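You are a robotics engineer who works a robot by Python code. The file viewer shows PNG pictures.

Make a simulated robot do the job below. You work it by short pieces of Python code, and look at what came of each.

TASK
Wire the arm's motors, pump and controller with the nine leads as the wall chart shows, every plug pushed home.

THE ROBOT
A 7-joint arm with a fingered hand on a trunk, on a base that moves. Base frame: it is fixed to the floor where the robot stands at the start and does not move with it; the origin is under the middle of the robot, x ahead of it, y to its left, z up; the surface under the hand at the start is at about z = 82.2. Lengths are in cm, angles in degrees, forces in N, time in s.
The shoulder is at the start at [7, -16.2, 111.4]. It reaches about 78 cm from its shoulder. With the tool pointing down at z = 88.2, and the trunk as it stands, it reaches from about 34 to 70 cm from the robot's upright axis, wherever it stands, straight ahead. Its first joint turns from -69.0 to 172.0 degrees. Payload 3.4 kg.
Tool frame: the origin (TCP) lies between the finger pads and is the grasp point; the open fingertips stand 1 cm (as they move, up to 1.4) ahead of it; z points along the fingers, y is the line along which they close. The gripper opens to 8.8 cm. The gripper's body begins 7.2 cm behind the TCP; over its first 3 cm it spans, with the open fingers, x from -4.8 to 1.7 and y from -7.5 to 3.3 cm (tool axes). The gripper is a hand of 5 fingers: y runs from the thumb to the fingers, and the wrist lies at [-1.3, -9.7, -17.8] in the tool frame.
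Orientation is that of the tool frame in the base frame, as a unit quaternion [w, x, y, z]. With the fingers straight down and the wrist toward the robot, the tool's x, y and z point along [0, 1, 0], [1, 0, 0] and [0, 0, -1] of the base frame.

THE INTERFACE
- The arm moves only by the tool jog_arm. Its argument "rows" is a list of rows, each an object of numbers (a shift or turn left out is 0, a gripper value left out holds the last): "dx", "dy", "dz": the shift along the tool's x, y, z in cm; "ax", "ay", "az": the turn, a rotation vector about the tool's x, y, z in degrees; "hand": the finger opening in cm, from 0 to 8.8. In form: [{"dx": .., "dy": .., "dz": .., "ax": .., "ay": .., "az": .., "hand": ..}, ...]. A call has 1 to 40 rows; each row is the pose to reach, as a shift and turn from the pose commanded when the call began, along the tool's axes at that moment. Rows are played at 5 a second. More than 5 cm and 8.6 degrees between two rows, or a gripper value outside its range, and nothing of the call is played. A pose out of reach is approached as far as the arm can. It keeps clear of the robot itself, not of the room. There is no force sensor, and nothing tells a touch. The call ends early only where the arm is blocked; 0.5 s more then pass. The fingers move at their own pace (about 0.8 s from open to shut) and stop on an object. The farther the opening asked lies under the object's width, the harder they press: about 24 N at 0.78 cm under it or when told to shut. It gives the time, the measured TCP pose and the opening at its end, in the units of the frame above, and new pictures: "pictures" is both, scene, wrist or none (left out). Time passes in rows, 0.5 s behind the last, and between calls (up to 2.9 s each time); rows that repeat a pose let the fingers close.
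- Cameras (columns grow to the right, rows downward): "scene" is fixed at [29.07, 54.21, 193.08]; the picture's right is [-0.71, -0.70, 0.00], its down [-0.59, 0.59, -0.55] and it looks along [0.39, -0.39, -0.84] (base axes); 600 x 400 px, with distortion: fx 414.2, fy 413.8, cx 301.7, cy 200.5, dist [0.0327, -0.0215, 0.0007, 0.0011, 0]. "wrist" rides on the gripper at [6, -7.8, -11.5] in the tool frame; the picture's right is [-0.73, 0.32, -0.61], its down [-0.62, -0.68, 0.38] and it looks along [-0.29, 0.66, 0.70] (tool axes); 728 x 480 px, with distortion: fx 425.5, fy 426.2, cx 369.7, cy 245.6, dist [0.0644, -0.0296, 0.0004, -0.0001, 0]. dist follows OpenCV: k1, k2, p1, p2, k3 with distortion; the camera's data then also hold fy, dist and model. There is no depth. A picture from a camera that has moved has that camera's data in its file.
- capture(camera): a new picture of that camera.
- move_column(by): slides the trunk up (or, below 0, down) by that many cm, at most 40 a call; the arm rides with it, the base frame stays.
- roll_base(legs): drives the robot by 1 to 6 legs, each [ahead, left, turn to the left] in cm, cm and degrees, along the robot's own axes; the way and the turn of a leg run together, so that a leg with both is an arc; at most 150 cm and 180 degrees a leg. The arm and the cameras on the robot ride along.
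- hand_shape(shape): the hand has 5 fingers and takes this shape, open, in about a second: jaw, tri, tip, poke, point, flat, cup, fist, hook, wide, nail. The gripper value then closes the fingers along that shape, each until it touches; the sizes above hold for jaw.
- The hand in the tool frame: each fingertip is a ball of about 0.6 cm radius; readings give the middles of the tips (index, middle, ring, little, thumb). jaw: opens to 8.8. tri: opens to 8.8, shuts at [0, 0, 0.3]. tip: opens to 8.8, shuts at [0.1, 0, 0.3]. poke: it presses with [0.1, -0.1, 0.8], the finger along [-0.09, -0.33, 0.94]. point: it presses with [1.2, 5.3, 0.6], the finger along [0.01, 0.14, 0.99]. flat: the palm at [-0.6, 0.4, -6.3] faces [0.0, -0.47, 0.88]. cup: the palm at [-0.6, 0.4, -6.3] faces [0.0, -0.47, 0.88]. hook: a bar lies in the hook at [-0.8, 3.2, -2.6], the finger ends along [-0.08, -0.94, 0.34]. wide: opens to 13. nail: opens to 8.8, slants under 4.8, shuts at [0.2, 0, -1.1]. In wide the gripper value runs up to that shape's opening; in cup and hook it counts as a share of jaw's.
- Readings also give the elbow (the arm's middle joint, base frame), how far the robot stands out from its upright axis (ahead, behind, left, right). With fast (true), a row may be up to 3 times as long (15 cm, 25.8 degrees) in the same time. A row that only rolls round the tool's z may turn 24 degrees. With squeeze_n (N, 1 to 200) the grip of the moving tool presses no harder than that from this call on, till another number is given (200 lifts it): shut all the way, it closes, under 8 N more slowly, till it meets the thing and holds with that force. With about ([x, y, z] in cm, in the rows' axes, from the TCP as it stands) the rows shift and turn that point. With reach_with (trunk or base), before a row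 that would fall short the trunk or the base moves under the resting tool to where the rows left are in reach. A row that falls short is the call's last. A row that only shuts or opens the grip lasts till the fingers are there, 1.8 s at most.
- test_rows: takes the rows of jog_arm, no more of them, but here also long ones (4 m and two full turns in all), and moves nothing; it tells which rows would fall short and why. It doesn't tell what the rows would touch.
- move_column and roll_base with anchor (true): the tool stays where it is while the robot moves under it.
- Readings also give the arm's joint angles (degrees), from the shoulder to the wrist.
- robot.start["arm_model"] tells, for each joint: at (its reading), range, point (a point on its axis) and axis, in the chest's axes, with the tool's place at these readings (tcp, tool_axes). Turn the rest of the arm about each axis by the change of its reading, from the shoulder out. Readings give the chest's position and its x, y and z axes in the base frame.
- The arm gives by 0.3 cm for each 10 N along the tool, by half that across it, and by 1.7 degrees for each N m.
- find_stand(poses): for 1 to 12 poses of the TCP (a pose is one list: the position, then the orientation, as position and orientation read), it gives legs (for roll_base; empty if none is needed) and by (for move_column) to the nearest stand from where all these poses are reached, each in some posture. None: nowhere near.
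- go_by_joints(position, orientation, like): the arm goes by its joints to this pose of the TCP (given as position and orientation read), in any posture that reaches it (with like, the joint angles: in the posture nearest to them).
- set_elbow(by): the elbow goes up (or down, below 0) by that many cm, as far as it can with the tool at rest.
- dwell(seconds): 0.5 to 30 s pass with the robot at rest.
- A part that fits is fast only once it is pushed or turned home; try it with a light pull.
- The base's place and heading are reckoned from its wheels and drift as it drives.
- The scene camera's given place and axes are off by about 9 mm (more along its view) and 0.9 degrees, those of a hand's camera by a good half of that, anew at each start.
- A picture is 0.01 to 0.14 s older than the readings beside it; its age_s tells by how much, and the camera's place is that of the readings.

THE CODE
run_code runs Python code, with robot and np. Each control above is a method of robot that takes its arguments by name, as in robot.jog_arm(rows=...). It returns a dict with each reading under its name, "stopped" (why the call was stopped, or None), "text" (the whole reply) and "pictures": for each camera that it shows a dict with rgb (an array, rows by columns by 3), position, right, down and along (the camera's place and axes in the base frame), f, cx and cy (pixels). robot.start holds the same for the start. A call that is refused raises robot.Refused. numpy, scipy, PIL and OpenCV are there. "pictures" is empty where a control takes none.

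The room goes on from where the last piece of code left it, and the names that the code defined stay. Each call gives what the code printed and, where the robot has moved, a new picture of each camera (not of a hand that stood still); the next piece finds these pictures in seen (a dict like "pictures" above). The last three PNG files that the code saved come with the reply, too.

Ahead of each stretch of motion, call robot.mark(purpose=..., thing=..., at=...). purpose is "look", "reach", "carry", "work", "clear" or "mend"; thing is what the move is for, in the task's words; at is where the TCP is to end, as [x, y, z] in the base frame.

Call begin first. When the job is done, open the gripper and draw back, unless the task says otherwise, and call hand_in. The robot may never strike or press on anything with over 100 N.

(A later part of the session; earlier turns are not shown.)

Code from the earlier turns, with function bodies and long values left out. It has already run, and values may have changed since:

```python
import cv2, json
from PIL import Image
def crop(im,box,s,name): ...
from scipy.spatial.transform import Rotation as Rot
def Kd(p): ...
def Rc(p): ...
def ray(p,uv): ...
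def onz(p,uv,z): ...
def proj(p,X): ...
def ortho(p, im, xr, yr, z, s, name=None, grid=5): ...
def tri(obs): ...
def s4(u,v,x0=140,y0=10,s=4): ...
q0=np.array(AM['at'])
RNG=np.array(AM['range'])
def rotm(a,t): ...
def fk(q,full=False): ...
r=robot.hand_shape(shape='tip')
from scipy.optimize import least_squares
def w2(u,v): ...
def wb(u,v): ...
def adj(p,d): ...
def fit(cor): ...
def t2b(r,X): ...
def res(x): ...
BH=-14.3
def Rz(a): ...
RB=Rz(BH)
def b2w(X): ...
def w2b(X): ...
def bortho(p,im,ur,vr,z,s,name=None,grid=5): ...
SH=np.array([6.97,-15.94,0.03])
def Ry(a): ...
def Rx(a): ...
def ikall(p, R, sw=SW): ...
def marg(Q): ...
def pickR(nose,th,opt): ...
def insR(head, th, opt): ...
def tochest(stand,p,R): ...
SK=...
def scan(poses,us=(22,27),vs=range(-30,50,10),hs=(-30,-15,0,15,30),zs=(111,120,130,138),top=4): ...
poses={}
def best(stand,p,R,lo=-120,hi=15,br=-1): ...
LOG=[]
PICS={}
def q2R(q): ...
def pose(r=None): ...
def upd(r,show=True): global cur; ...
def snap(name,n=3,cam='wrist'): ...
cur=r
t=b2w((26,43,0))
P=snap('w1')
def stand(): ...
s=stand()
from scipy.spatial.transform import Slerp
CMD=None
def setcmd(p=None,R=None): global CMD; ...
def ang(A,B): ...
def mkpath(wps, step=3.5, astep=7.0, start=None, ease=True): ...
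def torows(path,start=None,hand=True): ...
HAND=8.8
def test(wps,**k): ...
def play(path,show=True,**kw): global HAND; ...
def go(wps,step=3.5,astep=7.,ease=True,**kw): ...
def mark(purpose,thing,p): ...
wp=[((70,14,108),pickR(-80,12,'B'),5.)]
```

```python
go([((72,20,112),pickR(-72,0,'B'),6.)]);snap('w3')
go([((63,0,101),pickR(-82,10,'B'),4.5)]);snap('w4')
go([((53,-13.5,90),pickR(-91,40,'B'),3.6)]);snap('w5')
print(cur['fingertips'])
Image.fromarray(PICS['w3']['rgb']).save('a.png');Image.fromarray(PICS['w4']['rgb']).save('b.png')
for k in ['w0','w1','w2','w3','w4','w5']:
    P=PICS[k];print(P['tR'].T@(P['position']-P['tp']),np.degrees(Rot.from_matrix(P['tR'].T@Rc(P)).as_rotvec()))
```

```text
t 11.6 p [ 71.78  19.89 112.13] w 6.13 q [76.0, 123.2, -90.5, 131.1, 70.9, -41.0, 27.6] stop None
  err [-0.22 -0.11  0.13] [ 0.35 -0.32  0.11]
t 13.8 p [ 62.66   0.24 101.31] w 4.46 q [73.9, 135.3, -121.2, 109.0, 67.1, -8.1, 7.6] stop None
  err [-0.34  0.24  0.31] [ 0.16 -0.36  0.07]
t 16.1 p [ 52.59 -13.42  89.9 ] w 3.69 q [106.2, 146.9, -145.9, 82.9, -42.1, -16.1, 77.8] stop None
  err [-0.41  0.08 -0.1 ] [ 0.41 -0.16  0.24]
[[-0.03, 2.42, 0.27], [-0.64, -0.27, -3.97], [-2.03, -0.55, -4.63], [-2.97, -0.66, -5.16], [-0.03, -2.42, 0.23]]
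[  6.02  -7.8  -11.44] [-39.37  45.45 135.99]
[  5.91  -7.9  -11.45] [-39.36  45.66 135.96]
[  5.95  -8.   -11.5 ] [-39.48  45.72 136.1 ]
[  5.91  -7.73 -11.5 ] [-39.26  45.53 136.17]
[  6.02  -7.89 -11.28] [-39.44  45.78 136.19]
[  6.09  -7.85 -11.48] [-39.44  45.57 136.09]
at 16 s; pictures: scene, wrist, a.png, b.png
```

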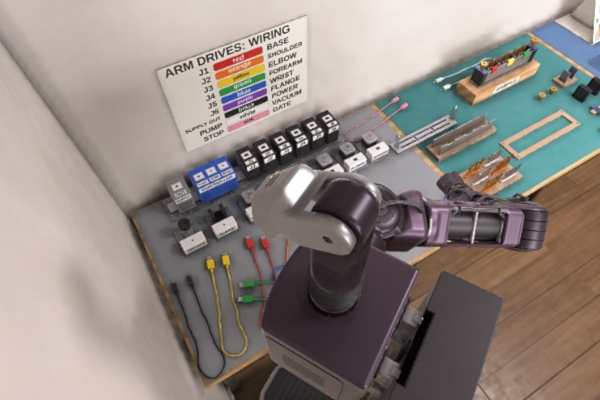

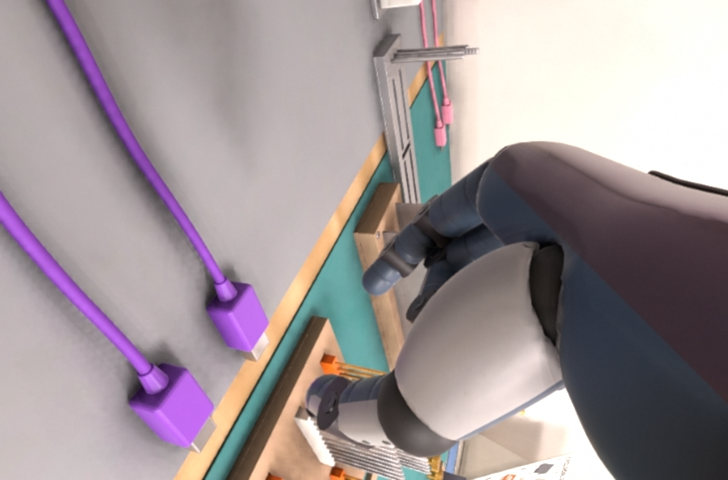

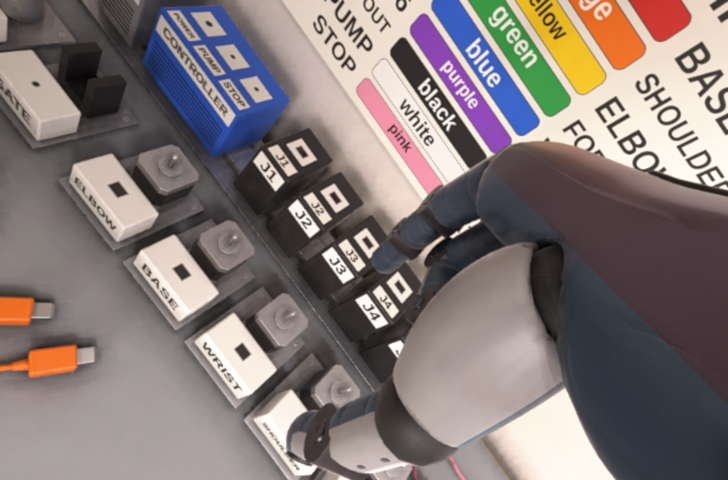

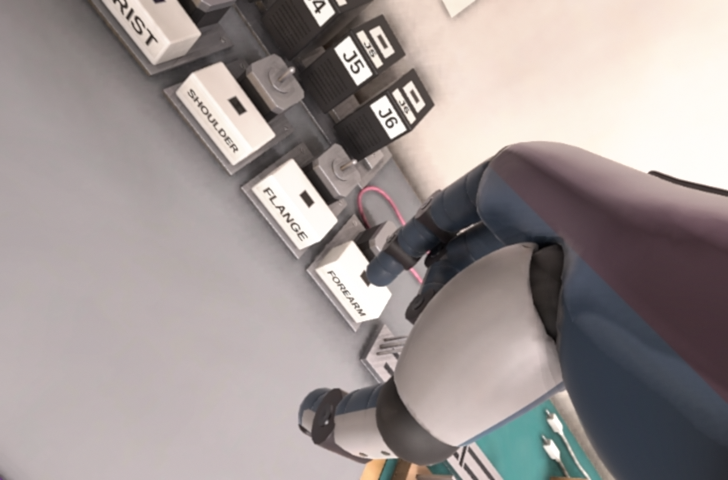

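```python
def chestT():
    c=w2b(cur['chest position']);A=RB.T@np.array(cur['chest axes']).T;u,s,vt=np.linalg.svd(A);return c,u@vt
def swtab(p,R,sw=np.arange(-180,31,15.),s=None):
    c,A=chestT()
    o=ikall(A.T@(np.array(p)-c),A.T@R,sw) if s is None else ikall(*tochest(s,p,R),sw)
    if o is None: print('out of reach');return
    Q,E=o
    for i,a in enumerate(sw):
        qa,qb=(Q[0,i],Q[1,i]) if Q[0,i,5]<0 else (Q[1,i],Q[0,i])
        print(a,'ez %.0f'%(c+A@E[i])[2],qa.round(),'%.0f'%marg(qa),qb[4:].round(),'%.0f'%marg(qb))
print(cur['elbow'],stand())
swtab(*pose());print();swtab((80,1,90),insR(0,40,'B'));print();swtab((97,1.5,94),insR(0,40,'B'))
```

```text
[29.18, -0.24, 123.98] (np.float64(26.442532425145107), np.float64(44.56200039209584), 28.200000000000003, np.float64(133.15))
-180.0 ez 130 [-89.  66.  -1.  82. -49. -47. 133.] -23 [131.  47. -47.] -23
-165.0 ez 130 [-87.  57.  10.  82. -52. -39. 123.] -21 [128.  39. -57.] -21
-150.0 ez 128 [-84.  48.  19.  82. -54. -31. 112.] -18 [126.  31. -68.] -18
-135.0 ez 126 [-79.  40.  27.  82. -51. -22.  97.] -13 [129.  22. -83.] -13
-120.0 ez 123 [-73.  32.  36.  82. -39. -14.  73.] -7 [ 141.   14. -107.] -7
-105.0 ez 120 [-66.  25.  44.  82.  -3. -10.  25.] -0 [ 177.   10. -155.] -13
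-90.0 ez 117 [-59.  19.  54.  82.  36. -14. -25.] 7 [-144.   14.  155.] 7
-75.0 ez 114 [-51.  14.  63.  82.  50. -21. -51.] 15 [-130.   21.  129.] 15
-60.0 ez 110 [-42.  11.  73.  82.  54. -30. -66.] 24 [-126.   30.  114.] 24
-45.0 ez 108 [-33.   9.  84.  82.  53. -38. -78.] 32 [-127.   38.  102.] 32
-30.0 ez 106 [-24.   9.  94.  82.  49. -46. -88.] 32 [-131.   46.   92.] 32
-15.0 ez 104 [-15.  11. 104.  82.  45. -54. -97.] 27 [-135.   54.   83.] 27
0.0 ez 104 [  -6.   14.  115.   82.   39.  -61. -107.] 20 [-141.   61.   73.] 20
15.0 ez 104 [   2.   18.  124.   82.   33.  -67. -116.] 14 [-147.   67.   64.] 14
30.0 ez 106 [  10.   24.  133.   82.   25.  -73. -126.] 8 [-155.   73.   54.] 8

-180.0 ez 126 [  69.   69. -160.   80.    2.  -56. -117.] -13 [-178.   56.   63.] -14
-165.0 ez 126 [  52.   77. -132.   80.   -2.  -56. -129.] 15 [178.  56.  51.] -14
-150.0 ez 125 [  10.   79.  -78.   80.   -6.  -56. -142.] 25 [174.  56.  38.] -10
-135.0 ez 123 [ -23.   74.  -34.   80.   -9.  -54. -154.] 18 [171.  54.  26.] -7
-120.0 ez 121 [ -33.   66.  -12.   80.  -13.  -52. -167.] 5 [167.  52.  13.] -3
-105.0 ez 118 [-35.  57.   1.  80. -15. -50. 180.] -8 [165.  50.  -0.] -1
-90.0 ez 115 [-33.  48.  12.  80. -17. -47. 167.] 5 [163.  47. -13.] 1
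-75.0 ez 112 [-30.  40.  22.  80. -18. -44. 153.] 19 [162.  44. -27.] 2
-60.0 ez 109 [-25.  32.  31.  80. -18. -40. 138.] 34 [162.  40. -42.] 2
-45.0 ez 107 [-19.  25.  40.  80. -17. -37. 122.] 44 [163.  37. -58.] 1
-30.0 ez 105 [-12.  19.  50.  80. -14. -34. 105.] 42 [166.  34. -75.] -2
-15.0 ez 104 [ -5.  13.  60.  80.  -9. -32.  87.] 36 [171.  32. -93.] -7
0.0 ez 103 [  3.  10.  70.  80.  -3. -31.  67.] 33 [ 177.   31. -113.] -13
15.0 ez 104 [ 12.   7.  81.  80.   3. -31.  47.] 30 [-177.   31. -133.] -13
30.0 ez 105 [ 21.   7.  92.  80.   9. -32.  27.] 30 [-171.   32. -153.] -7

-180.0 ez 123 [  65.   54. -160.   36.   38.  -23. -144.] -13 [-142.   23.   36.] -13
-165.0 ez 123 [  62.   58. -142.   36.   33.  -26. -154.] 5 [-147.   26.   26.] 5
-150.0 ez 122 [  56.   60. -123.   36.   27.  -28. -164.] 8 [-153.   28.   16.] 11
-135.0 ez 121 [  47.   62. -101.   36.   21.  -30. -173.] -1 [-159.   30.    7.] 5
-120.0 ez 120 [ 38.  62. -79.  36.  15. -32. 178.] -6 [-165.   32.   -2.] -1
-105.0 ez 119 [ 30.  60. -57.  36.   9. -33. 169.] 3 [-171.   33.  -11.] -7
-90.0 ez 118 [ 24.  58. -38.  36.   2. -33. 160.] 12 [-178.   33.  -20.] -14
-75.0 ez 116 [ 20.  54. -20.  36.  -5. -33. 151.] 21 [175.  33. -29.] -11
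-60.0 ez 115 [ 19.  50.  -5.  36. -11. -33. 142.] 30 [169.  33. -38.] -5
-45.0 ez 114 [ 19.  45.  10.  36. -18. -31. 132.] 34 [162.  31. -48.] 2
-30.0 ez 113 [ 21.  41.  23.  36. -24. -30. 123.] 34 [156.  30. -57.] 8
-15.0 ez 113 [ 24.  38.  36.  36. -30. -27. 114.] 34 [150.  27. -66.] 14
0.0 ez 112 [ 27.  34.  48.  36. -35. -25. 104.] 34 [145.  25. -76.] 19
15.0 ez 113 [ 31.  32.  60.  36. -40. -22.  94.] 34 [140.  22. -86.] 24
30.0 ez 113 [ 36.  30.  72.  36. -44. -18.  83.] 34 [136.  18. -97.] 28
at 16 s; pictures: none, as the robot has not moved
```

```python
def jpath(qa,qb,n=11):
    c,A=chestT()
    for t in np.linspace(0,1,n):
        q=np.array(qa)*(1-t)+np.array(qb)*t;p,R,ps,ax=fk(q,True)
        print('%.1f'%t,c+A@p,'wrist',c+A@ps[5],'elbow',c+A@ps[3],'z',(A@R)[:,2])
jpath(cur['joint angles'],[-42,11,73,82,54,-30,-66])
swtab((53,-17,83),pickR(-91,40,'B'),np.arange(-150,-40,5.))
print(robot.test_rows(rows=torows(mkpath([((53,-17,83),pickR(-91,40,'B')),((55,-14,92),None),((78,1,92),insR(0,40,'B'))]),hand=False))['text'])
```

```text
0.0 [ 52.61 -13.24  89.93] wrist [ 42.99  -2.68 104.33] elbow [ 28.17   6.74 123.87] z [-0.   -0.64 -0.77]
0.1 [ 66.18 -20.63 107.63] wrist [ 53.61  -7.81 117.07] elbow [ 34.41   3.41 131.06] z [ 0.18 -0.85 -0.49]
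0.2 [ 81.43 -15.89 120.29] wrist [ 65.57  -4.62 126.04] elbow [ 42.3    2.98 135.55] z [ 0.4  -0.87 -0.27]
0.3 [ 93.83  -4.06 125.39] wrist [ 75.53   3.61 129.59] elbow [ 50.17   4.66 136.36] z [ 0.6  -0.78 -0.18]
0.4 [101.04   9.02 124.33] wrist [ 81.61  12.83 128.73] elbow [ 56.36   7.4  133.53] z [ 0.74 -0.64 -0.21]
0.5 [103.44  18.82 119.67] wrist [ 83.97  19.67 125.3 ] elbow [ 59.59  10.25 127.96] z [ 0.8  -0.51 -0.32]
0.6 [102.45  22.83 112.99] wrist [ 83.57  22.19 120.37] elbow [ 59.15  12.53 121.06] z [ 0.77 -0.42 -0.48]
0.7 [ 98.49  20.28 104.75] wrist [ 80.56  19.83 114.22] elbow [ 54.94  14.   114.46] z [ 0.67 -0.39 -0.63]
0.8 [90.02 11.81 95.84] wrist [ 73.58  13.33 107.62] elbow [ 47.44  14.85 109.73] z [ 0.5  -0.42 -0.76]
0.9 [74.83 -0.55 89.13] wrist [ 60.98   4.68 103.  ] elbow [ 37.67  15.64 108.14] z [ 0.27 -0.5  -0.82]
1.0 [ 52.46 -13.15  89.47] wrist [ 42.97  -2.88 104.16] elbow [ 27.18  17.16 110.4 ] z [-0.01 -0.62 -0.78]
-150.0 ez 120 [-58.  50.  -2.  51. -78. -26. 139.] 8 [102.  26. -41.] 8
-145.0 ez 120 [-58.  48.   2.  51. -82. -24. 138.] 8 [ 98.  24. -42.] 8
-140.0 ez 119 [-57.  46.   7.  51. -86. -22. 137.] 9 [ 94.  22. -43.] 9
-135.0 ez 119 [-57.  44.  11.  51. -90. -19. 137.] 9 [ 90.  19. -43.] 9
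-130.0 ez 118 [-56.  42.  15.  51. -95. -17. 137.] 10 [ 85.  17. -43.] 10
-125.0 ez 118 [ -56.   40.   19.   51. -100.  -15.  138.] 10 [ 80.  15. -42.] 10
-120.0 ez 117 [ -55.   38.   23.   51. -107.  -12.  141.] 11 [ 73.  12. -39.] 11
-115.0 ez 117 [ -54.   36.   27.   51. -116.  -10.  145.] 12 [ 64.  10. -35.] 12
-110.0 ez 116 [ -52.   34.   31.   51. -128.   -8.  153.] 14 [ 52.   8. -27.] 14
-105.0 ez 115 [ -51.   33.   35.   51. -145.   -6.  166.] 6 [ 35.   6. -14.] 15
-100.0 ez 115 [ -50.   31.   39.   51. -170.   -6. -173.] -6 [10.  6.  7.] 16
-95.0 ez 114 [ -48.   30.   43.   51.  161.   -6. -149.] 3 [-19.   6.  31.] 18
-90.0 ez 114 [ -47.   28.   47.   51.  139.   -7. -131.] 19 [-41.   7.  49.] 19
-85.0 ez 113 [ -45.   27.   50.   51.  123.   -9. -119.] 21 [-57.   9.  61.] 21
-80.0 ez 112 [ -43.   26.   54.   51.  112.  -11. -113.] 23 [-68.  11.  67.] 23
-75.0 ez 112 [ -41.   24.   58.   51.  104.  -13. -109.] 25 [-76.  13.  71.] 25
-70.0 ez 111 [ -39.   23.   62.   51.   98.  -15. -108.] 27 [-82.  15.  72.] 27
-65.0 ez 111 [ -37.   23.   66.   51.   93.  -18. -107.] 29 [-87.  18.  73.] 29
-60.0 ez 110 [ -35.   22.   69.   51.   89.  -20. -107.] 31 [-91.  20.  73.] 31
-55.0 ez 109 [ -33.   21.   73.   51.   84.  -22. -107.] 33 [-96.  22.  73.] 33
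-50.0 ez 109 [ -31.   21.   77.   51.   81.  -25. -108.] 35 [-99.  25.  72.] 35
-45.0 ez 108 [ -29.   20.   81.   51.   77.  -27. -109.] 37 [-103.   27.   71.] 37
would fall short: row 1, 2, 3, 24, 25 (row 1: joint 2, 3 at its end (1 is at the shoulder); short by 2.0 cm and 0.0 degrees; another posture of the arm reaches the last pose; with reach_with the robot looks for a place from which the rows are in reach)
fingertips at the last pose, as now bent (base frame): [[75.2, -20.5, 91.9], [72.2, -16.9, 94.1], [70.9, -16.3, 93.5], [70.0, -15.9, 93.1], [76.3, -15.8, 92.0]]
at 16 s; pictures: scene, wrist
```

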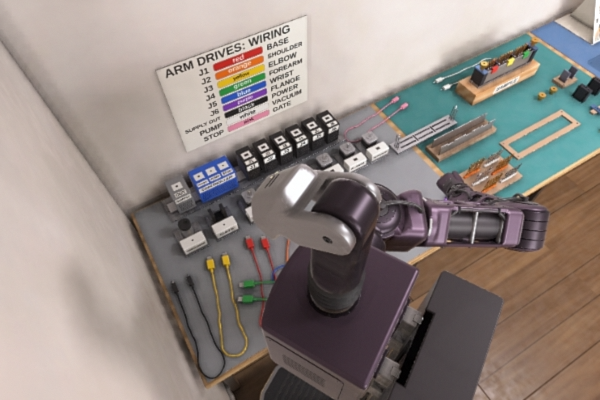

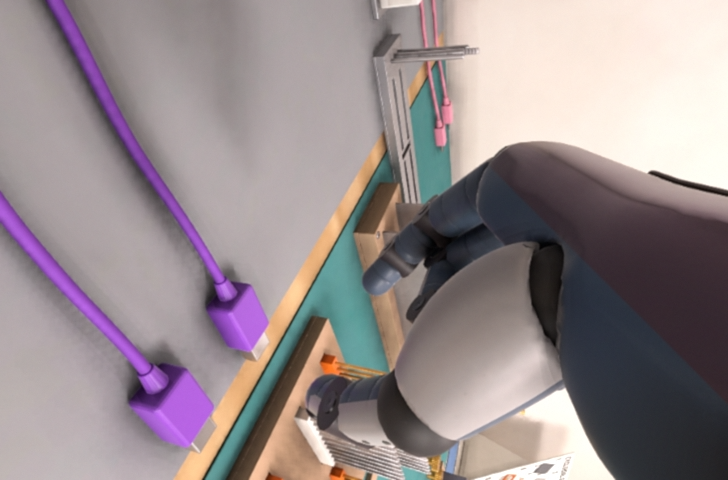

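```python
def track(q,path,Wt=np.ones(7),k0=0.,qr=None,sub=3,s=None,start=None):
    c,A=chestT() if s is None else (np.array([s[0],s[1],s[3]]),Rz(s[2]))
    q=np.array(q,float);out=[]
    for p,R,h in path:
        pc=A.T@(p-c);Rc_=A.T@R
        for it in range(12):
            pp,RR,ps,ax=fk(q,True)
            e=np.concatenate([(pc-pp)/30,Rot.from_matrix(Rc_@RR.T).as_rotvec()])
            J=np.concatenate([np.cross(ax,pp-ps).T/30,ax.T]);w=Wt.copy()
            for rep in range(3):
                Jw=J*w;dq=w*(Jw.T@np.linalg.solve(Jw@Jw.T+1e-4*np.eye(6),e*(.4 if it<6 else 1)))
                if k0 and it==0:
                    N=np.eye(7)-np.linalg.pinv(J)@J;dq=dq+k0*N@np.radians(qr-q)
                qn=q+np.degrees(dq);bad=(qn<RNG[:,0])|(qn>RNG[:,1])
                if not bad.any(): break
                w=np.where(bad,0,w)
            q=np.clip(qn,RNG[:,0],RNG[:,1])
        pp,RR=fk(q);out.append((q.copy(),np.linalg.norm(pp-pc),ang(RR,Rc_)))
    return out
seq=[(PICS[k]['tp'],PICS[k]['tR']) for k in('w2','w3','w4','w5')]
for k0,qr in [(0,None),(.05,q0),(.2,q0),(.05,RNG.mean(1))]:
    q=[84.8,75,-64.3,118.3,73.7,-81,42.1];print(k0)
    for a,b in zip(seq[:-1],seq[1:]):
        o=track(q,mkpath([b],start=a),k0=k0,qr=qr);q=o[-1][0];print('  ',q.round(),o[-1][1:])
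```

```text
0
   [ 73. 123. -90. 130.  71. -39.  28.] (np.float64(1.2306961192854808e-14), np.float64(3.543389589831994e-14))
   [  72.  134. -121.  108.   65.   -6.   11.] (np.float64(3.972054645195637e-15), np.float64(1.7373782457144494e-14))
   [ 106.  147. -146.   82.  -42.  -15.   77.] (np.float64(1.4458497151625688e-14), np.float64(2.7355310691021228e-14))
0.05
   [ 75. 123. -91. 130.  71. -40.  28.] (np.float64(1.7404671430534633e-14), np.float64(3.003089551848492e-14))
   [  74.  135. -121.  108.   69.   -8.    5.] (np.float64(6.4047456679787536e-15), np.float64(9.984644373034077e-14))
   [ 106.  147. -145.   82.  -41.  -15.   77.] (np.float64(5.940180829784213e-14), np.float64(8.587757854728565e-14))
0.2
   [ 79. 123. -92. 130.  71. -42.  26.] (np.float64(7.944109290391274e-15), np.float64(5.677138171791e-14))
   [  80.  137. -121.  108.   75.  -13.   -3.] (np.float64(3.813999881000976e-14), np.float64(9.332183249226345e-14))
   [ 106.  147. -145.   82.  -41.  -15.   77.] (np.float64(3.553823728406967e-14), np.float64(1.1868076895016455e-13))
0.05
   [ 56. 124. -82. 130.  68. -29.  35.] (np.float64(1.0048591735576161e-14), np.float64(4.379538574986834e-14))
   [  68.  132. -121.  108.   43.   -4.   35.] (np.float64(1.1374233532693354e-14), np.float64(5.10551545423048e-14))
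   [ 106.  147. -145.   82.  -41.  -15.   77.] (np.float64(1.4458497151625688e-14), np.float64(2.033717641538265e-13))
at 16 s; pictures: none, as the robot has not moved
```

```python
def jdev(qa,qb):
    c,A=chestT();P=np.array([c+A@fk(np.array(qa)*(1-t)+np.array(qb)*t)[0] for t in np.linspace(0,1,21)])
    d=P[-1]-P[0];L=max(d@d,1e-6);t=np.clip((P-P[0])@d/L,0,1)
    return np.linalg.norm(P-P[0]-np.outer(t,d),axis=1).max(),P[:,0].max(),P[:,2].min(),np.linalg.norm(np.diff(P,axis=0),axis=1).sum()
qc=np.array(cur['joint angles']);Rp=pickR(-91,40,'B');c,A=chestT()
res_=[]
for tp in [(55,-10,100),(58,-8,104),(62,-8,100),(66,-8,104),(60,-14,104),(68,-5,110),(72,0,105),(75,5,112),(70,-10,112),(80,10,115)]:
    q=track(qc,mkpath([(tp,Rp)]),k0=.05,qr=q0)[-1][0]
    bb=[]
    for te in [(54,-12,94),(56,-8,100),(62,-4,100),tp]:
        sw=np.arange(-120,-20,15.);Q,E=ikall(A.T@(np.array(te)-c),A.T@Rp,sw)
        for b in (0,1):
            for i in range(len(sw)):
                if marg(Q[b,i])>3: bb.append((np.round(jdev(q,Q[b,i]),0).tolist(),te,Q[b,i].round()))
    bb.sort(key=lambda a:a[0][0]);print(tp,q.round(),bb[0])
```

```text
(55, -10, 100) [  83.  144. -134.  108.  -19.  -28.   68.] ([46.0, 90.0, 97.0, 118.0], (62, -4, 100), array([-57.,  22.,  58., 116.,  16., -49.,  -2.]))
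(58, -8, 104) [  75.  141. -126.  115.   -8.  -33.   64.] ([45.0, 88.0, 98.0, 109.0], (62, -4, 100), array([-57.,  22.,  58., 116.,  16., -49.,  -2.]))
(62, -8, 100) [  83.  132. -132.  108.   -8.  -36.   65.] ([46.0, 90.0, 97.0, 108.0], (62, -4, 100), array([-57.,  22.,  58., 116.,  16., -49.,  -2.]))
(66, -8, 104) [  74.  128. -120.  108.    4.  -37.   60.] ([43.0, 90.0, 100.0, 95.0], (66, -8, 104), array([-59.,  32.,  64., 108.,  26., -51.,  -5.]))
(60, -14, 104) [  75.  136. -124.  100.   -6.  -22.   67.] ([45.0, 91.0, 97.0, 112.0], (62, -4, 100), array([-57.,  22.,  58., 116.,  16., -49.,  -2.]))
(68, -5, 110) [  63.  130. -104.  117.   18.  -42.   54.] ([41.0, 90.0, 108.0, 86.0], (68, -5, 110), array([-50.,  34.,  72., 117.,  29., -69., -13.]))
(72, 0, 105) [  80.  119. -116.  117.   14.  -56.   53.] ([32.0, 88.0, 103.0, 71.0], (72, 0, 105), array([-54.,  43.,  54., 117.,  17., -66.,  11.]))
(75, 5, 112) [ 76. 116. -97. 124.  28. -69.  45.] ([33.0, 87.0, 97.0, 87.0], (62, -4, 100), array([-57.,  22.,  58., 116.,  16., -49.,  -2.]))
(70, -10, 112) [ 54. 128. -98. 105.  23. -30.  53.] ([40.0, 93.0, 110.0, 83.0], (70, -10, 112), array([-51.,  40.,  77., 105.,  35., -65., -19.]))
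(80, 10, 115) [ 79. 105. -89. 121.  34. -81.  41.] ([28.0, 88.0, 97.0, 82.0], (62, -4, 100), array([-57.,  22.,  58., 116.,  16., -49.,  -2.]))
at 16 s; pictures: none, as the robot has not moved
```

```python
def swivel_of(q):
    p,R,ps,ax=fk(q,True);n=ps[5]-SH;n/=np.linalg.norm(n);dn=np.array([0,0,-1.]);dn=dn-n*(dn@n);dn/=np.linalg.norm(dn);sd=np.cross(n,dn);e=ps[3]-SH
    return np.degrees(np.arctan2(e@sd,e@dn))
def swing(q,to,step=2.):
    # follow the swivel to 'to' on the same branch; stops at a limit
    q=np.array(q,float);p,R=fk(q);s0=swivel_of(q)
    if s0>90: s0-=360
    sw=np.linspace(s0,to,max(2,int(abs(to-s0)/step)));Q,E=ikall(p,R,sw)
    for i in range(len(sw)):
        d=np.abs(Q[:,i]-q).max(1);b=d.argmin()
        if (d[b]>60 and i>0) or marg(Q[b,i])<-1: return q,sw[max(i-1,0)]
        q=Q[b,i]
    return q,to
found=[]
for u in (60,66,72,78,84):
  for v in (-15,-5,5,15,25):
    for z in (100,108,116):
      for nm,R in(('p',Rp),('v',pickR(-91,0,'B'))):
        o=track(qc,mkpath([((u,v,z),R)],step=5,astep=10),k0=.05,qr=q0);q=o[-1][0]
        if max(a[1] for a in o)>1: continue
        q2,s2=swing(q,-40)
        if q2[1]<80 and s2>-70: found.append((round(np.linalg.norm(np.array([u,v,z])-[53,-13,90])),(u,v,z),nm,q.round(),q2.round(),s2))
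found.sort(key=lambda a:a[0])
for f in found[:10]: print(f)
s=stand();s2=(s[0],s[1],s[2],124)
o=track(qc,mkpath([((53,-17,83),Rp),((56,-14,92),None),((78,1,93),insR(0,40,'B')),((95,1,97),None)]),k0=.05,qr=q0,s=s2)
for a in o[::2]: print(a[0].round(),round(a[1],1),round(a[2],1),round(swivel_of(a[0])))
```

```text
(31, (78, -15, 108), 'v', array([  38.,   87., -138.,   11.,   46.,   62.,  106.]), array([-14.,  77.,  64.,  15.,  71., -68., -61.]), -40)
(50, (84, 25, 100), 'v', array([ 101.,   87., -134.,  107.,   36.,  -43.,   81.]), array([ -4.,  38.,  23., 107.,  27., -79.,  20.]), -40)
[  94.  144. -140.   88.  -33.  -16.   77.] 0.0 0.0 -127
[ 106.  146. -140.   77.  -35.   -8.   70.] 0.0 0.0 -118
[  95.  144. -137.   87.  -23.  -14.   66.] 0.0 0.0 -124
[  84.  142. -130.   99.  -12.  -20.   64.] 0.0 0.0 -128
[  87.  143. -128.  102.   -3.  -23.   64.] 0.0 0.0 -122
[  93.  145. -126.  105.    4.  -27.   65.] 0.0 0.0 -114
[  99.  147. -125.  108.    7.  -33.   71.] 0.0 0.0 -105
[ 104.  147. -126.  111.    6.  -38.   83.] 0.0 0.0 -100
[ 110.  147. -128.  113.    4.  -44.   95.] 0.0 0.0 -93
[ 118.  147. -130.  114.    3.  -49.  105.] 0.0 0.0 -85
[ 127.  147. -132.  113.    2.  -54.  113.] 0.0 0.0 -76
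[ 137.  147. -134.  110.   -0.  -57.  120.] 0.0 0.0 -66
[ 146.  146. -135.  104.   -1.  -59.  123.] 0.0 0.0 -58
[ 155.  140. -139.   97.   -0.  -60.  121.] 0.0 0.0 -54
[ 166.  133. -146.   86.    1.  -60.  120.] 0.0 0.0 -52
[ 166.  128. -146.   82.    7.  -56.  118.] 3.8 3.3 -55
at 16 s; pictures: none, as the robot has not moved
```

```python
found=[]
for u in (80,84,88):
  for v in (15,22,29,36):
    for z in (102,108):
      for nose,th in((-91,0),(-75,0),(-91,15),(-105,0)):
        R=pickR(nose,th,'B')
        o=track(qc,mkpath([((u,v,z),R)],step=5,astep=10),k0=.05,qr=q0);q=o[-1][0]
        if max(a[1] for a in o)>1: continue
        q2,s2=swing(q,-40)
        if q2[1]<80 and s2>-90: found.append((round(np.linalg.norm(np.array([u,v,z])-[53,-13,90])),(u,v,z),nose,th,q.round(),round(swivel_of(q)),q2.round(),round(s2)))
found.sort(key=lambda a:a[0])
for f in found[:14]: print(f)
```

```text
(48, (84, 22, 102), -91, 15, array([ 101.,   86., -130.,  109.,   35.,  -59.,   73.]), -111, array([ -7.,  53.,  13., 109.,  23., -81.,  31.]), -59)
(51, (80, 29, 102), -91, 15, array([ 104.,   78., -137.,  121.,   32.,  -70.,   89.]), -114, array([ 12.,  75., -32., 121.,  27., -82.,  69.]), -89)
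(51, (80, 29, 102), -105, 0, array([ 109.,   82., -141.,  121.,   33.,  -65.,  105.]), -113, array([ -9.,  66.,  -4., 121.,  28., -81.,  75.]), -78)
(51, (88, 22, 102), -91, 0, array([  91.,   87., -119.,   96.,   49.,  -39.,   64.]), -111, array([  3.,  43.,  23.,  96.,  32., -77.,  15.]), -40)
(51, (88, 22, 102), -75, 0, array([  77.,   88., -104.,   92.,   67.,  -29.,   33.]), -111, array([  3.,  45.,  26.,  92.,  44., -75.,  -5.]), -40)
(51, (88, 22, 102), -91, 15, array([  99.,   80., -129.,   99.,   40.,  -53.,   70.]), -113, array([  5.,  46.,  12.,  99.,  19., -82.,  20.]), -46)
(51, (88, 22, 102), -105, 0, array([ 100.,   84., -129.,   98.,   44.,  -49.,   84.]), -112, array([  4.,  44.,  18.,  98.,  23., -82.,  33.]), -42)
(53, (88, 22, 108), -91, 15, array([  92.,   86., -108.,  104.,   46.,  -64.,   58.]), -101, array([  5.,  66.,   2., 104.,  34., -82.,  35.]), -67)
(54, (84, 29, 102), -91, 0, array([ 100.,   83., -130.,  111.,   37.,  -50.,   84.]), -111, array([ -1.,  45.,  12., 111.,  28., -82.,  34.]), -48)
(54, (84, 29, 102), -75, 0, array([  90.,   87., -118.,  108.,   45.,  -38.,   60.]), -110, array([ -1.,  40.,  21., 108.,  36., -80.,   9.]), -40)
(54, (84, 29, 102), -91, 15, array([ 102.,   74., -134.,  112.,   36.,  -65.,   85.]), -115, array([ 14.,  68., -26., 112.,  27., -82.,  58.]), -80)
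(54, (84, 29, 102), -105, 0, array([ 106.,   78., -138.,  112.,   37.,  -59.,  101.]), -115, array([  2.,  61.,  -6., 112.,  28., -82.,  66.]), -69)
(55, (84, 29, 108), -91, 0, array([  92.,   88., -108.,  116.,   47.,  -59.,   72.]), -100, array([ -1.,  63.,   8., 116.,  40., -82.,  47.]), -65)
(55, (84, 29, 108), -91, 15, array([  98.,   80., -115.,  116.,   42.,  -74.,   73.]), -102, array([ 42.,  79., -52., 116.,  39., -82.,  64.]), -90)
at 16 s; pictures: none, as the robot has not moved
```

```python
mark('mend','arm posture for the purple lead',(88,24,102))
go([((60,-6,97),None),((88,24,102),pickR(-91,10,'B'))],step=4.2)
snap('w6');print(cur['elbow'],swivel_of(cur['joint angles']));print(swing(cur['joint angles'],-50))
swtab(*pose(),np.arange(-120,-20,10.))
```

```text
t 20.3 p [ 87.69  24.14 101.88] w 3.69 q [82.2, 82.1, -109.1, 101.6, 39.3, -54.0, 70.6] stop None
  err [-0.31  0.14 -0.12] [-0.22 -0.14 -0.03]
[61.29, -4.79, 131.42] -108.83383957329475
(array([  3.47,  48.12,   9.74, 101.68,  22.95, -80.41,  26.12]), -50)
-120.0 ez 135 [ 116.   77. -151.  101.   40.  -47.   79.] -4 [-140.   47. -101.] -4
-110.0 ez 132 [  88.   82. -115.  101.   40.  -53.   71.] 28 [-140.   53. -109.] 24
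-100.0 ez 129 [ 37.  81. -58. 101.  39. -58.  63.] 23 [-141.   58. -117.] 23
-90.0 ez 125 [ 12.  76. -27. 101.  37. -63.  56.] 18 [-143.   63. -124.] 18
-80.0 ez 122 [  4.  69. -12. 101.  34. -68.  48.] 13 [-146.   68. -132.] 13
-70.0 ez 119 [  2.  62.  -3. 101.  31. -72.  41.] 9 [-149.   72. -139.] 9
-60.0 ez 116 [  2.  55.   4. 101.  27. -76.  33.] 5 [-153.   76. -147.] 5
-50.0 ez 113 [  3.  48.  10. 101.  23. -80.  26.] 1 [-157.   80. -154.] 1
-40.0 ez 111 [  6.  41.  15. 101.  19. -83.  18.] -2 [-161.   83. -162.] -2
-30.0 ez 109 [  8.  34.  21. 101.  14. -85.  10.] -4 [-166.   85. -170.] -4
at 20 s; pictures: scene, wrist
```

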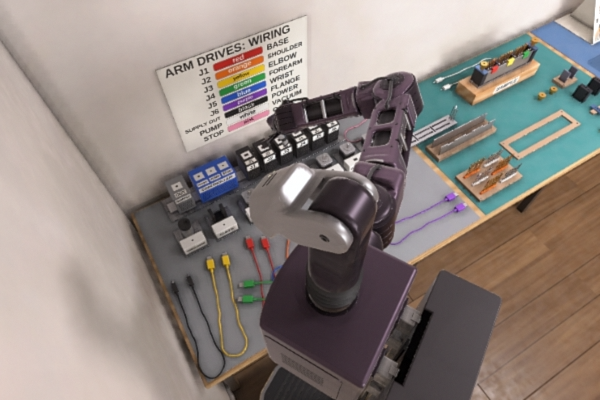

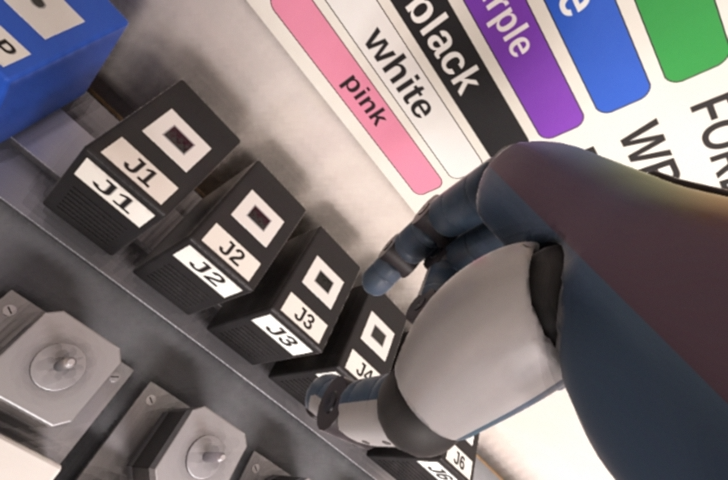

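```python
upd(robot.set_elbow(by=-16));print(cur['text'])
P=snap('w7')
crop(PICS['w6']['rgb'],(120,90,320,270),6,'a.png')
wp=[((70,2,99),pickR(-91,22,'B')),((53,-13.5,89),Rp),((53,-17,83),Rp),((56,-14,92),None),((78,1,93),insR(0,40,'B')),((80,1,87),None),((56,-14,92),Rp),((49,-17,83),Rp),((56,-14,92),None),((78,1,97),insR(0,40,'B')),((97,1.5,95),None)]
setcmd()
o=track(cur['joint angles'],mkpath(wp),k0=.05,qr=q0)
for a in o[::4]: print(a[0].round(),round(a[1],1),round(a[2],1),round(swivel_of(a[0])))
```

```text
t 22.8 p [ 87.65  24.14 101.9 ] w 3.69 q [1.8, 56.3, 3.4, 101.6, 28.3, -76.1, 34.7] stop None
clock: 22.8
position: [90.9, 1.74, 101.9]
orientation: [0.052, 0.792, 0.605, -0.068]
gripper_width: 3.69
shape: tip
fingertips: [[-0.03, 2.42, 0.27], [-0.64, -0.27, -3.97], [-2.03, -0.55, -4.63], [-2.97, -0.66, -5.16], [-0.03, -2.42, 0.23]]
joint angles: [1.8, 56.3, 3.4, 101.6, 28.3, -76.1, 34.7]
elbow: [57.17, -1.26, 116.15]
trunk travel left (down, up): [-81.8, 12.2]
robot x, y, heading: [36.97, 37.08, 13.9]
stands out: [48.4, 26.1, 26.1, 51.7]
chest position: [36.91, 36.77, 133.07]
chest axes: [[0.9705, 0.2412, -0.0003], [-0.2412, 0.9705, 0.0022], [0.0008, -0.002, 1.0]]
[ -6.  60.   8. 104.  30. -74.  36.] 0.0 0.0 -67
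[-34.  55.  33. 111.  31. -69.  28.] 0.0 0.0 -71
[-46.  41.  49. 112.  31. -63.  12.] 0.0 0.0 -69
[-54.  30.  57. 110.  33. -51.  -2.] 0.0 0.0 -73
[-61.  20.  56. 100.  33. -30. -13.] 0.0 0.0 -85
[-57.  24.  47.  72.  31.  -6. -17.] 0.0 0.0 -95
[-60.  25.  51.  78.  30. -13. -14.] 0.0 0.0 -93
[-52.  21.  59.  89.  29. -26.  -3.] 0.0 0.0 -75
[-36.  15.  65.  95.  24. -36.  12.] 0.0 0.0 -52
[-18.   9.  70.  97.  15. -42.  28.] 0.0 0.0 -27
[ -0.   6.  76.  94.   7. -41.  44.] 0.0 0.0 -2
[  8.   9.  77.  73.   2. -25.  51.] 0.0 0.0 8
[ -7.  15.  64.  78.   4. -30.  42.] 0.0 0.0 -18
[-29.  22.  56.  84.  12. -32.  32.] 0.0 0.0 -50
[-52.  27.  51.  86.  17. -25.  21.] 0.0 0.0 -80
[-66.  28.  48.  83.  13. -14.  10.] 0.0 0.0 -101
[-56.  27.  41.  58.  13.   6.   4.] 0.0 0.0 -104
[-62.  27.  51.  87.  20. -19.   8.] 0.0 0.0 -93
[-52.  22.  59.  95.  23. -31.  18.] 0.0 0.0 -73
[-38.  16.  65. 101.  21. -41.  28.] 0.0 0.0 -53
[-23.  11.  69. 104.  15. -47.  39.] 0.0 0.0 -33
[ -9.   7.  72. 104.   8. -49.  50.] 0.0 0.0 -14
[  5.   8.  74.  97.  -0. -47.  60.] 0.0 0.0 3
[ 18.  17.  69.  76. -13. -38.  67.] 0.0 0.0 12
at 23 s; pictures: scene, wrist, a.png
```

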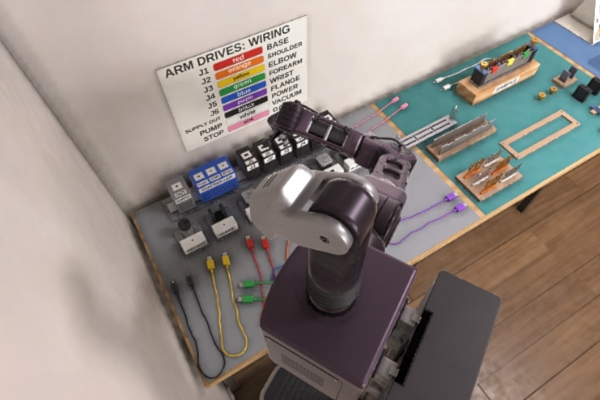

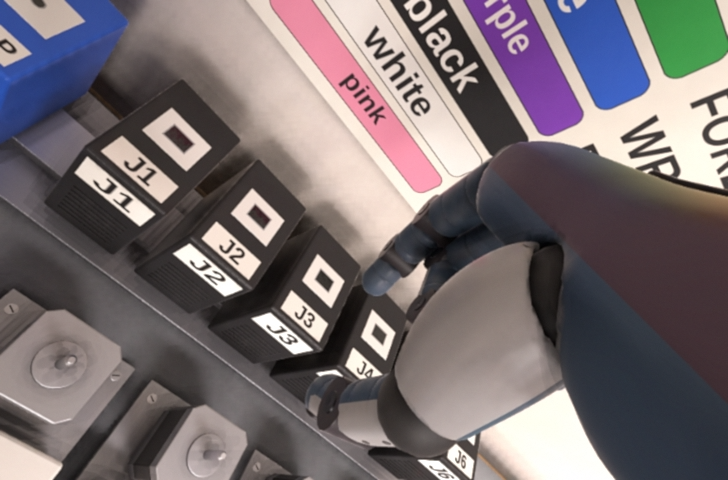

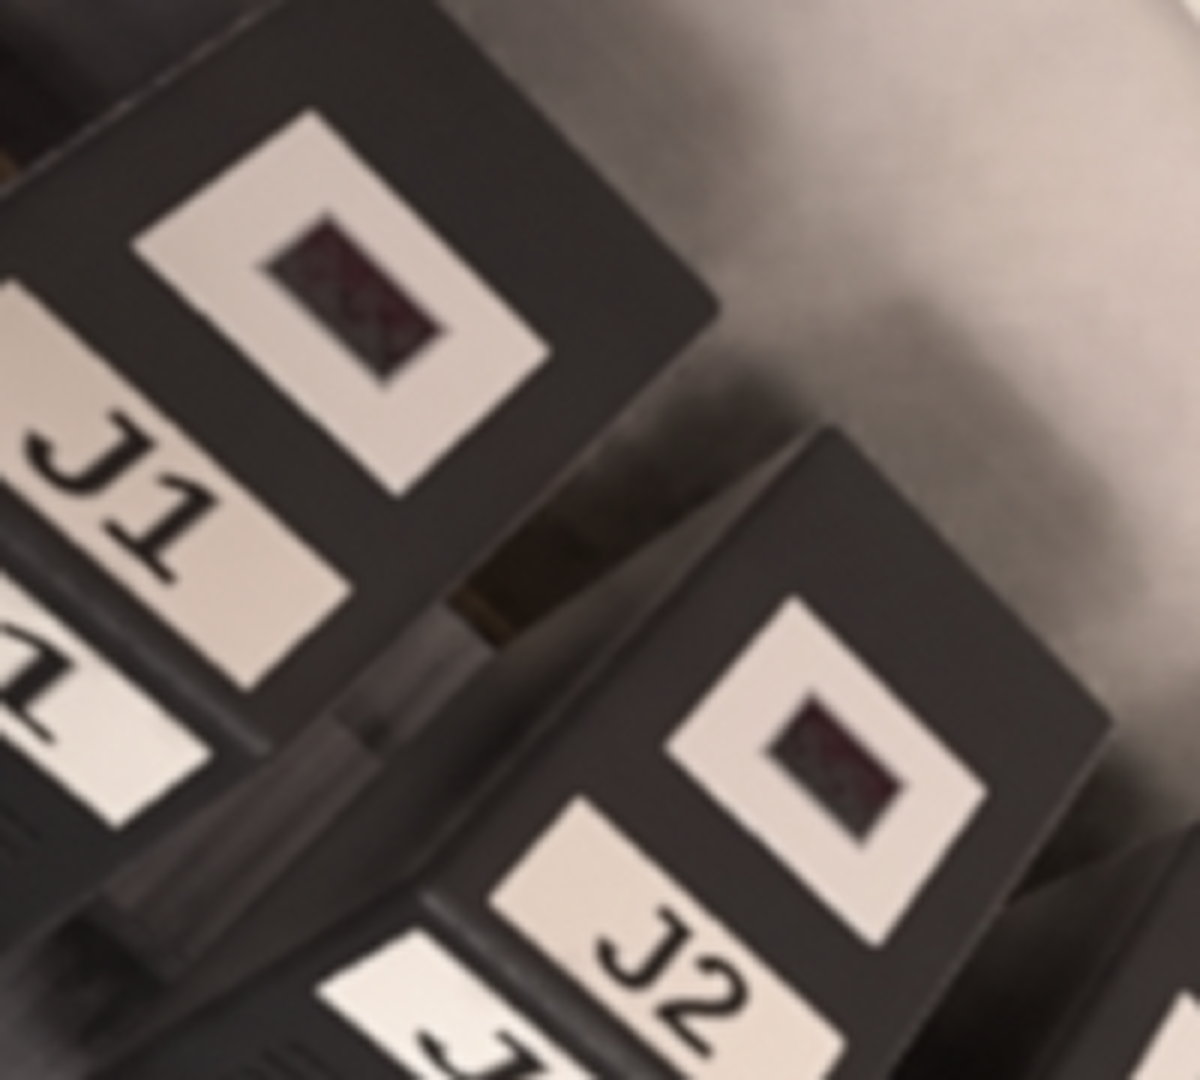

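```python
from scipy import ndimage as ndi
rel=[(P['tR'].T@(P['position']-P['tp']),P['tR'].T@Rc(P)) for k,P in PICS.items() if k[0]=='w']
CT=np.mean([a for a,b in rel],0);CR=Rot.from_matrix([b for a,b in rel]).mean().as_matrix();print(CT,CR.T)
HE=np.zeros(6)
def rv(d): return Rot.from_rotvec(np.radians(d)).as_matrix()
def toolof(P):
    # mean of the TCP reading and of the one behind the camera's place
    R2=Rc(P)@CR.T;R=Rot.from_matrix([P['tR'],R2]).mean().as_matrix();p2=P['position']-R@CT
    return (P['tp']+p2)/2,R
def camat(P,p,R,he=None):
    he=HE if he is None else he;q=dict(P);q['position']=p+R@(CT+he[:3]);q['right'],q['down'],q['along']=(R@rv(he[3:])@CR).T;return q
def cam(name):
    P=PICS[name];p,R=P.get('fit') or toolof(P);return camat(P,p,R)
def patch(C,c,half,s):
    g=np.arange(-half,half+1e-6,1/s);V,U=np.meshgrid(c[1]-g,c[0]-g)
    uv=proj(C,np.stack([U.ravel(),V.ravel(),np.full(U.size,c[2])],1)).reshape(U.shape+(2,)).astype(np.float32)
    return cv2.remap(C['rgb'].astype(np.float32),uv[...,0],uv[...,1],cv2.INTER_CUBIC,borderValue=(-999,)*3),U,V,uv
ROUND=('VACUUM','GATE','OUT','POWER','PUMP','STOP')
def findsock(C,k,c,search=1.3):
    c=np.array(c,float)
    if (c-C['position'])@C['along']<3: return None
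    uv=proj(C,c)[0]
    if not(0<uv[0]<728 and 0<uv[1]<480): return None
    im,U,V,_=patch(C,c,2.4,30);g=im.mean(2);ok=g>-100
    if ok.mean()<.5: return None
    hi=np.percentile(g[ok],88);lab,n=ndi.label((g<hi*.6))
    bst=None
    for i in range(1,n+1):
        m=lab==i;a=m.sum()/900
        if m[0].any() or m[-1].any() or m[:,0].any() or m[:,-1].any(): continue
        if not((.08<a<.6) if k in ROUND else (.85<a<1.7)): continue
        d=np.hypot(U[m].mean()-c[0],V[m].mean()-c[1])
        if d<search and(bst is None or d<bst[0]): bst=(d,m)
    if bst is None: return None
    m=bst[1];ring=ndi.binary_dilation(m,iterations=11)&~ndi.binary_dilation(m,iterations=7);md=ndi.binary_dilation(m,iterations=7)
    if g[ring].std()>.12*g[ring].mean(): return None
    w0=np.median(g[ring]);b0=np.percentile(g[m],40);w=np.clip(((w0-g)/(w0-b0)-.15)/.7,0,1)*md
    cu,cv_=(w*U).sum()/w.sum(),(w*V).sum()/w.sum()
    su,sv=np.sqrt(12*(w*(U-cu)**2).sum()/w.sum()),np.sqrt(12*(w*(V-cv_)**2).sum()/w.sum())
    X=np.array([cu,cv_,c[2]]);return proj(C,X)[0],X,(su,sv,w.sum()/900)
SKE={k:np.add(v,(.7,-1.3,0)) for k,v in SK.items()}
OBS={}
def collect(name,search=1.3,SKE_=None,show=True):
    C=cam(name);o={}
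    for k,c in (SKE_ or SKE).items():
        f=findsock(C,k,c,search)
        if f is not None:
            o[k]=f[0]
            if show: print('  ',name,k,f[1],np.array(f[2]))
    OBS[name]=o
for n in ['w1','w2','w3','w4','w6','w7']: collect(n)
collect('w0',SKE_=SK)
```

```text
[  5.96  -7.84 -11.45] [[-0.73  0.32 -0.61]
 [-0.62 -0.68  0.38]
 [-0.29  0.66  0.7 ]]
   w1 VACUUM [80.67 58.58 85.2 ] [0.46 0.47 0.2 ]
   w1 GATE [80.5 48.5 85.2] [0.45 0.46 0.2 ]
   w1 ELBOW [80.33 37.38 85.2 ] [0.96 1.34 1.26]
   w1 OUT [97.02 55.49 90.2 ] [0.62 0.63 0.37]
   w1 POWER [96.91 48.32 90.2 ] [0.63 0.63 0.37]
   w1 PUMP [96.85 44.22 90.2 ] [0.49 0.47 0.21]
   w1 STOP [96.79 40.12 90.2 ] [0.47 0.48 0.2 ]
   w2 VACUUM [80.8 58.5 85.2] [0.45 0.46 0.19]
   w2 GATE [80.63 48.42 85.2 ] [0.45 0.46 0.2 ]
   w2 OUT [97.05 55.43 90.2 ] [0.63 0.63 0.38]
   w2 POWER [96.95 48.27 90.2 ] [0.62 0.63 0.38]
   w2 PUMP [96.89 44.17 90.2 ] [0.46 0.47 0.2 ]
   w2 STOP [96.83 40.07 90.2 ] [0.46 0.47 0.2 ]
   w3 GATE [80.76 48.89 85.2 ] [0.45 0.47 0.2 ]
   w3 ELBOW [80.59 37.78 85.2 ] [0.97 1.35 1.28]
   w3 BASE [80.45 28.67 85.2 ] [0.97 1.35 1.28]
   w3 WRIST [80.31 19.54 85.2 ] [0.96 1.35 1.27]
   w3 POWER [97.46 49.19 90.2 ] [0.64 0.63 0.38]
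   w3 PUMP [97.4  45.07 90.2 ] [0.48 0.48 0.21]
   w3 STOP [97.36 40.94 90.2 ] [0.49 0.47 0.21]
   w3 J1 [97.25 32.68 90.2 ] [0.97 1.36 1.27]
   w3 J2 [97.17 26.46 90.2 ] [0.96 1.37 1.26]
   w3 J3 [97.09 20.24 90.2 ] [0.96 1.37 1.26]
   w3 J4 [97.02 14.01 90.2 ] [0.96 1.38 1.27]
   w4 SHOULDER [80.39 10.83 85.2 ] [0.96 1.36 1.28]
   w4 FLANGE [80.29  1.68 85.2 ] [0.94 1.34 1.23]
   w4 J5 [97.91  8.63 90.2 ] [0.97 1.4  1.29]
   w4 J6 [97.87  2.31 90.2 ] [0.96 1.4  1.27]
   w6 J1 [96.91 32.52 90.2 ] [1.   1.42 1.4 ]
   w6 J2 [96.83 26.21 90.2 ] [1.   1.41 1.39]
   w6 J3 [96.75 19.87 90.2 ] [1.   1.4  1.38]
   w6 J4 [96.67 13.52 90.2 ] [1.01 1.41 1.4 ]
   w7 J1 [96.92 32.62 90.2 ] [1.   1.42 1.4 ]
   w7 J2 [96.85 26.3  90.2 ] [1.   1.41 1.39]
   w7 J3 [96.76 19.97 90.2 ] [1.   1.4  1.38]
   w7 J4 [96.68 13.62 90.2 ] [1.01 1.41 1.39]
   w0 FLANGE [80.1   2.11 85.2 ] [0.94 1.33 1.21]
   w0 FOREARM [80.   -7.05 85.2 ] [0.95 1.34 1.22]
at 23 s; pictures: none, as the robot has not moved
```

```python
NAMES=list(SK);MOT=NAMES[:8]
STANDOF={'w0':0,'w1':1};CURST=2
def sockpos(g):
    # g: um,ud,zm,zd,yaw, 18 offsets along the row
    P=np.array([[g[0] if i<8 else g[1],g[5+i],g[2] if i<8 else g[3]] for i in range(18)])
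    return (P-[88,25,0])@Rz(g[4]).T+[88,25,0]
G=np.array([80.4,97.,85.2,90.2,-.8]+[SKE[k][1] for k in NAMES])
def projf(C,X):
    c=(np.atleast_2d(X)-C['position'])@np.stack([C['right'],C['down'],C['along']],1);x=c[:,0]/c[:,2];y=c[:,1]/c[:,2];r2=x*x+y*y;k1,k2,p1,p2,k3=C['dist'];f=1+k1*r2+k2*r2*r2
    return np.stack([C['f']*(x*f+2*p1*x*y+p2*(r2+2*x*x))+C['cx'],C['fy']*(y*f+p1*(r2+2*y*y)+2*p2*x*y)+C['cy']],1)
ODO={}
def odo(o,p,R):
    M=Rz(o[2]);return M@(p-[80,25,0])+[80+o[0],25+o[1],0],M@R
def BA(show=True,sp=.06,sr=.08):
    global HE,G,SKE
    pics=[k for k in OBS if OBS[k]];sts=sorted({STANDOF.get(k,CURST) for k in pics}-{CURST});raw={k:toolof(PICS[k]) for k in pics}
    n0=29+3*len(sts)
    def poseof(x,i,k):
        p,R=raw[k];d=x[n0+6*i:n0+6*i+6];p=p+d[:3];R=rv(d[3:])@R;s=STANDOF.get(k,CURST)
        if s!=CURST: j=29+3*sts.index(s);p,R=odo(x[j:j+3],p,R)
        return p,R
    def res(x):
        S=sockpos(x[6:29]);r=[x[:3]/.3,x[3:6]/.3,(x[6:29]-G)/5,x[29:n0]/3,(x[n0:].reshape(-1,6)/[sp,sp,sp,sr,sr,sr]).ravel()]
        r.append(np.diff(np.diff(x[13:19]))/.01);r.append(np.diff(np.diff(x[23:29]))/.01)
        for i,k in enumerate(pics):
            C=camat(PICS[k],*poseof(x,i,k),x[:6]);ks=list(OBS[k])
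            r.append(((projf(C,S[[NAMES.index(a) for a in ks]])-np.array([OBS[k][a] for a in ks]))/.15).ravel())
        return np.concatenate(r)
    so=least_squares(res,np.concatenate([HE,G,np.zeros(n0-29+6*len(pics))]),loss='soft_l1',f_scale=2.);x=so.x
    sd=np.sqrt(np.diag(np.linalg.inv(so.jac.T@so.jac)));HE=x[:6];G=x[6:29];SKE=dict(zip(NAMES,sockpos(G)))
    for i,k in enumerate(pics): PICS[k]['fit']=poseof(x,i,k)
    for j,s in enumerate(sts): ODO[s]=x[29+3*j:32+3*j]
    if show:
        print('cost',so.cost,len(so.fun)-len(x));print('HE',HE,'+-',sd[:6]);print('G',G[:5],'+-',sd[6:11]);print(G[5:]);print(ODO)
        for i,k in list(enumerate(pics))[-show if show is not True else 0:]: print(k,x[n0+6*i:n0+6*i+6])
BA()
for n in ['w1','w2','w3','w4','w6','w7']: collect(n,show=n in('w3','w6','w4'))
BA()
```

```text
cost 4.032831227569222 84
HE [-0.39  0.33  0.12 -0.01  0.29 -0.01] +- [0.17 0.19 0.28 0.11 0.08 0.12]
G [80.5  96.26 85.68 91.27 -0.96] +- [0.19 0.19 0.29 0.29 0.11]
[58.3  48.32 37.35 28.37 19.39 10.41  1.43 -7.55 55.31 48.33 44.34 40.35 32.36 26.38 20.39 14.4   8.42  2.43]
{0: array([ 0.38, -0.09, -0.02]), 1: array([ 0.2 , -0.03,  0.03])}
w1 [ 0.   -0.    0.01 -0.01 -0.01  0.  ]
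w2 [-0.    0.03  0.01  0.03  0.01  0.01]
w3 [ 0.02 -0.   -0.03 -0.01 -0.    0.03]
w4 [-0.01 -0.    0.02  0.01 -0.   -0.02]
w6 [-0.    0.03  0.01  0.02 -0.   -0.01]
w7 [-0.01 -0.05 -0.   -0.01  0.   -0.01]
w0 [ 0.   -0.   -0.01 -0.01  0.01 -0.  ]
   w3 GATE [80.89 48.44 85.68] [0.45 0.47 0.2 ]
   w3 ELBOW [80.71 37.47 85.68] [0.96 1.33 1.25]
   w3 BASE [80.55 28.49 85.68] [0.95 1.33 1.24]
   w3 WRIST [80.4  19.51 85.68] [0.94 1.33 1.23]
   w3 POWER [96.65 48.19 91.27] [0.61 0.61 0.36]
   w3 PUMP [96.58 44.2  91.27] [0.46 0.46 0.2 ]
   w3 STOP [96.52 40.2  91.27] [0.48 0.45 0.2 ]
   w3 J1 [96.38 32.23 91.27] [0.93 1.32 1.18]
   w3 J2 [96.29 26.24 91.27] [0.92 1.32 1.17]
   w3 J3 [96.18 20.25 91.27] [0.93 1.32 1.17]
   w3 J4 [96.09 14.26 91.27] [0.92 1.32 1.17]
   w4 SHOULDER [80.25 10.53 85.68] [0.94 1.34 1.23]
   w4 FLANGE [80.1   1.56 85.68] [0.92 1.31 1.17]
   w4 J5 [95.98  8.28 91.27] [0.92 1.33 1.16]
   w4 J6 [95.88  2.3  91.27] [0.91 1.32 1.14]
   w6 J1 [96.38 32.22 91.27] [0.95 1.34 1.27]
   w6 J2 [96.28 26.24 91.27] [0.95 1.33 1.25]
   w6 J3 [96.18 20.25 91.27] [0.94 1.32 1.23]
   w6 J4 [96.08 14.27 91.27] [0.95 1.33 1.24]
cost 3.8778580641803373 84
HE [-0.39  0.33  0.12 -0.01  0.29 -0.01] +- [0.17 0.19 0.28 0.11 0.08 0.12]
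G [80.5  96.26 85.68 91.27 -0.96] +- [0.19 0.19 0.29 0.29 0.11]
[58.31 48.33 37.35 28.37 19.39 10.41  1.44 -7.54 55.32 48.34 44.35 40.35 32.37 26.38 20.4  14.41  8.43  2.44]
{0: array([ 0.38, -0.09, -0.02]), 1: array([ 0.21, -0.03,  0.03])}
w1 [ 0.   -0.    0.01 -0.01 -0.01  0.  ]
w2 [-0.    0.03  0.01  0.03  0.01  0.01]
w3 [ 0.02 -0.   -0.03 -0.01 -0.    0.03]
w4 [-0.01 -0.    0.02  0.01 -0.   -0.02]
w6 [-0.    0.03  0.01  0.02 -0.   -0.01]
w7 [-0.01 -0.05 -0.   -0.01  0.   -0.01]
w0 [ 0.   -0.   -0.01 -0.01  0.01 -0.  ]
at 23 s; pictures: none, as the robot has not moved
```

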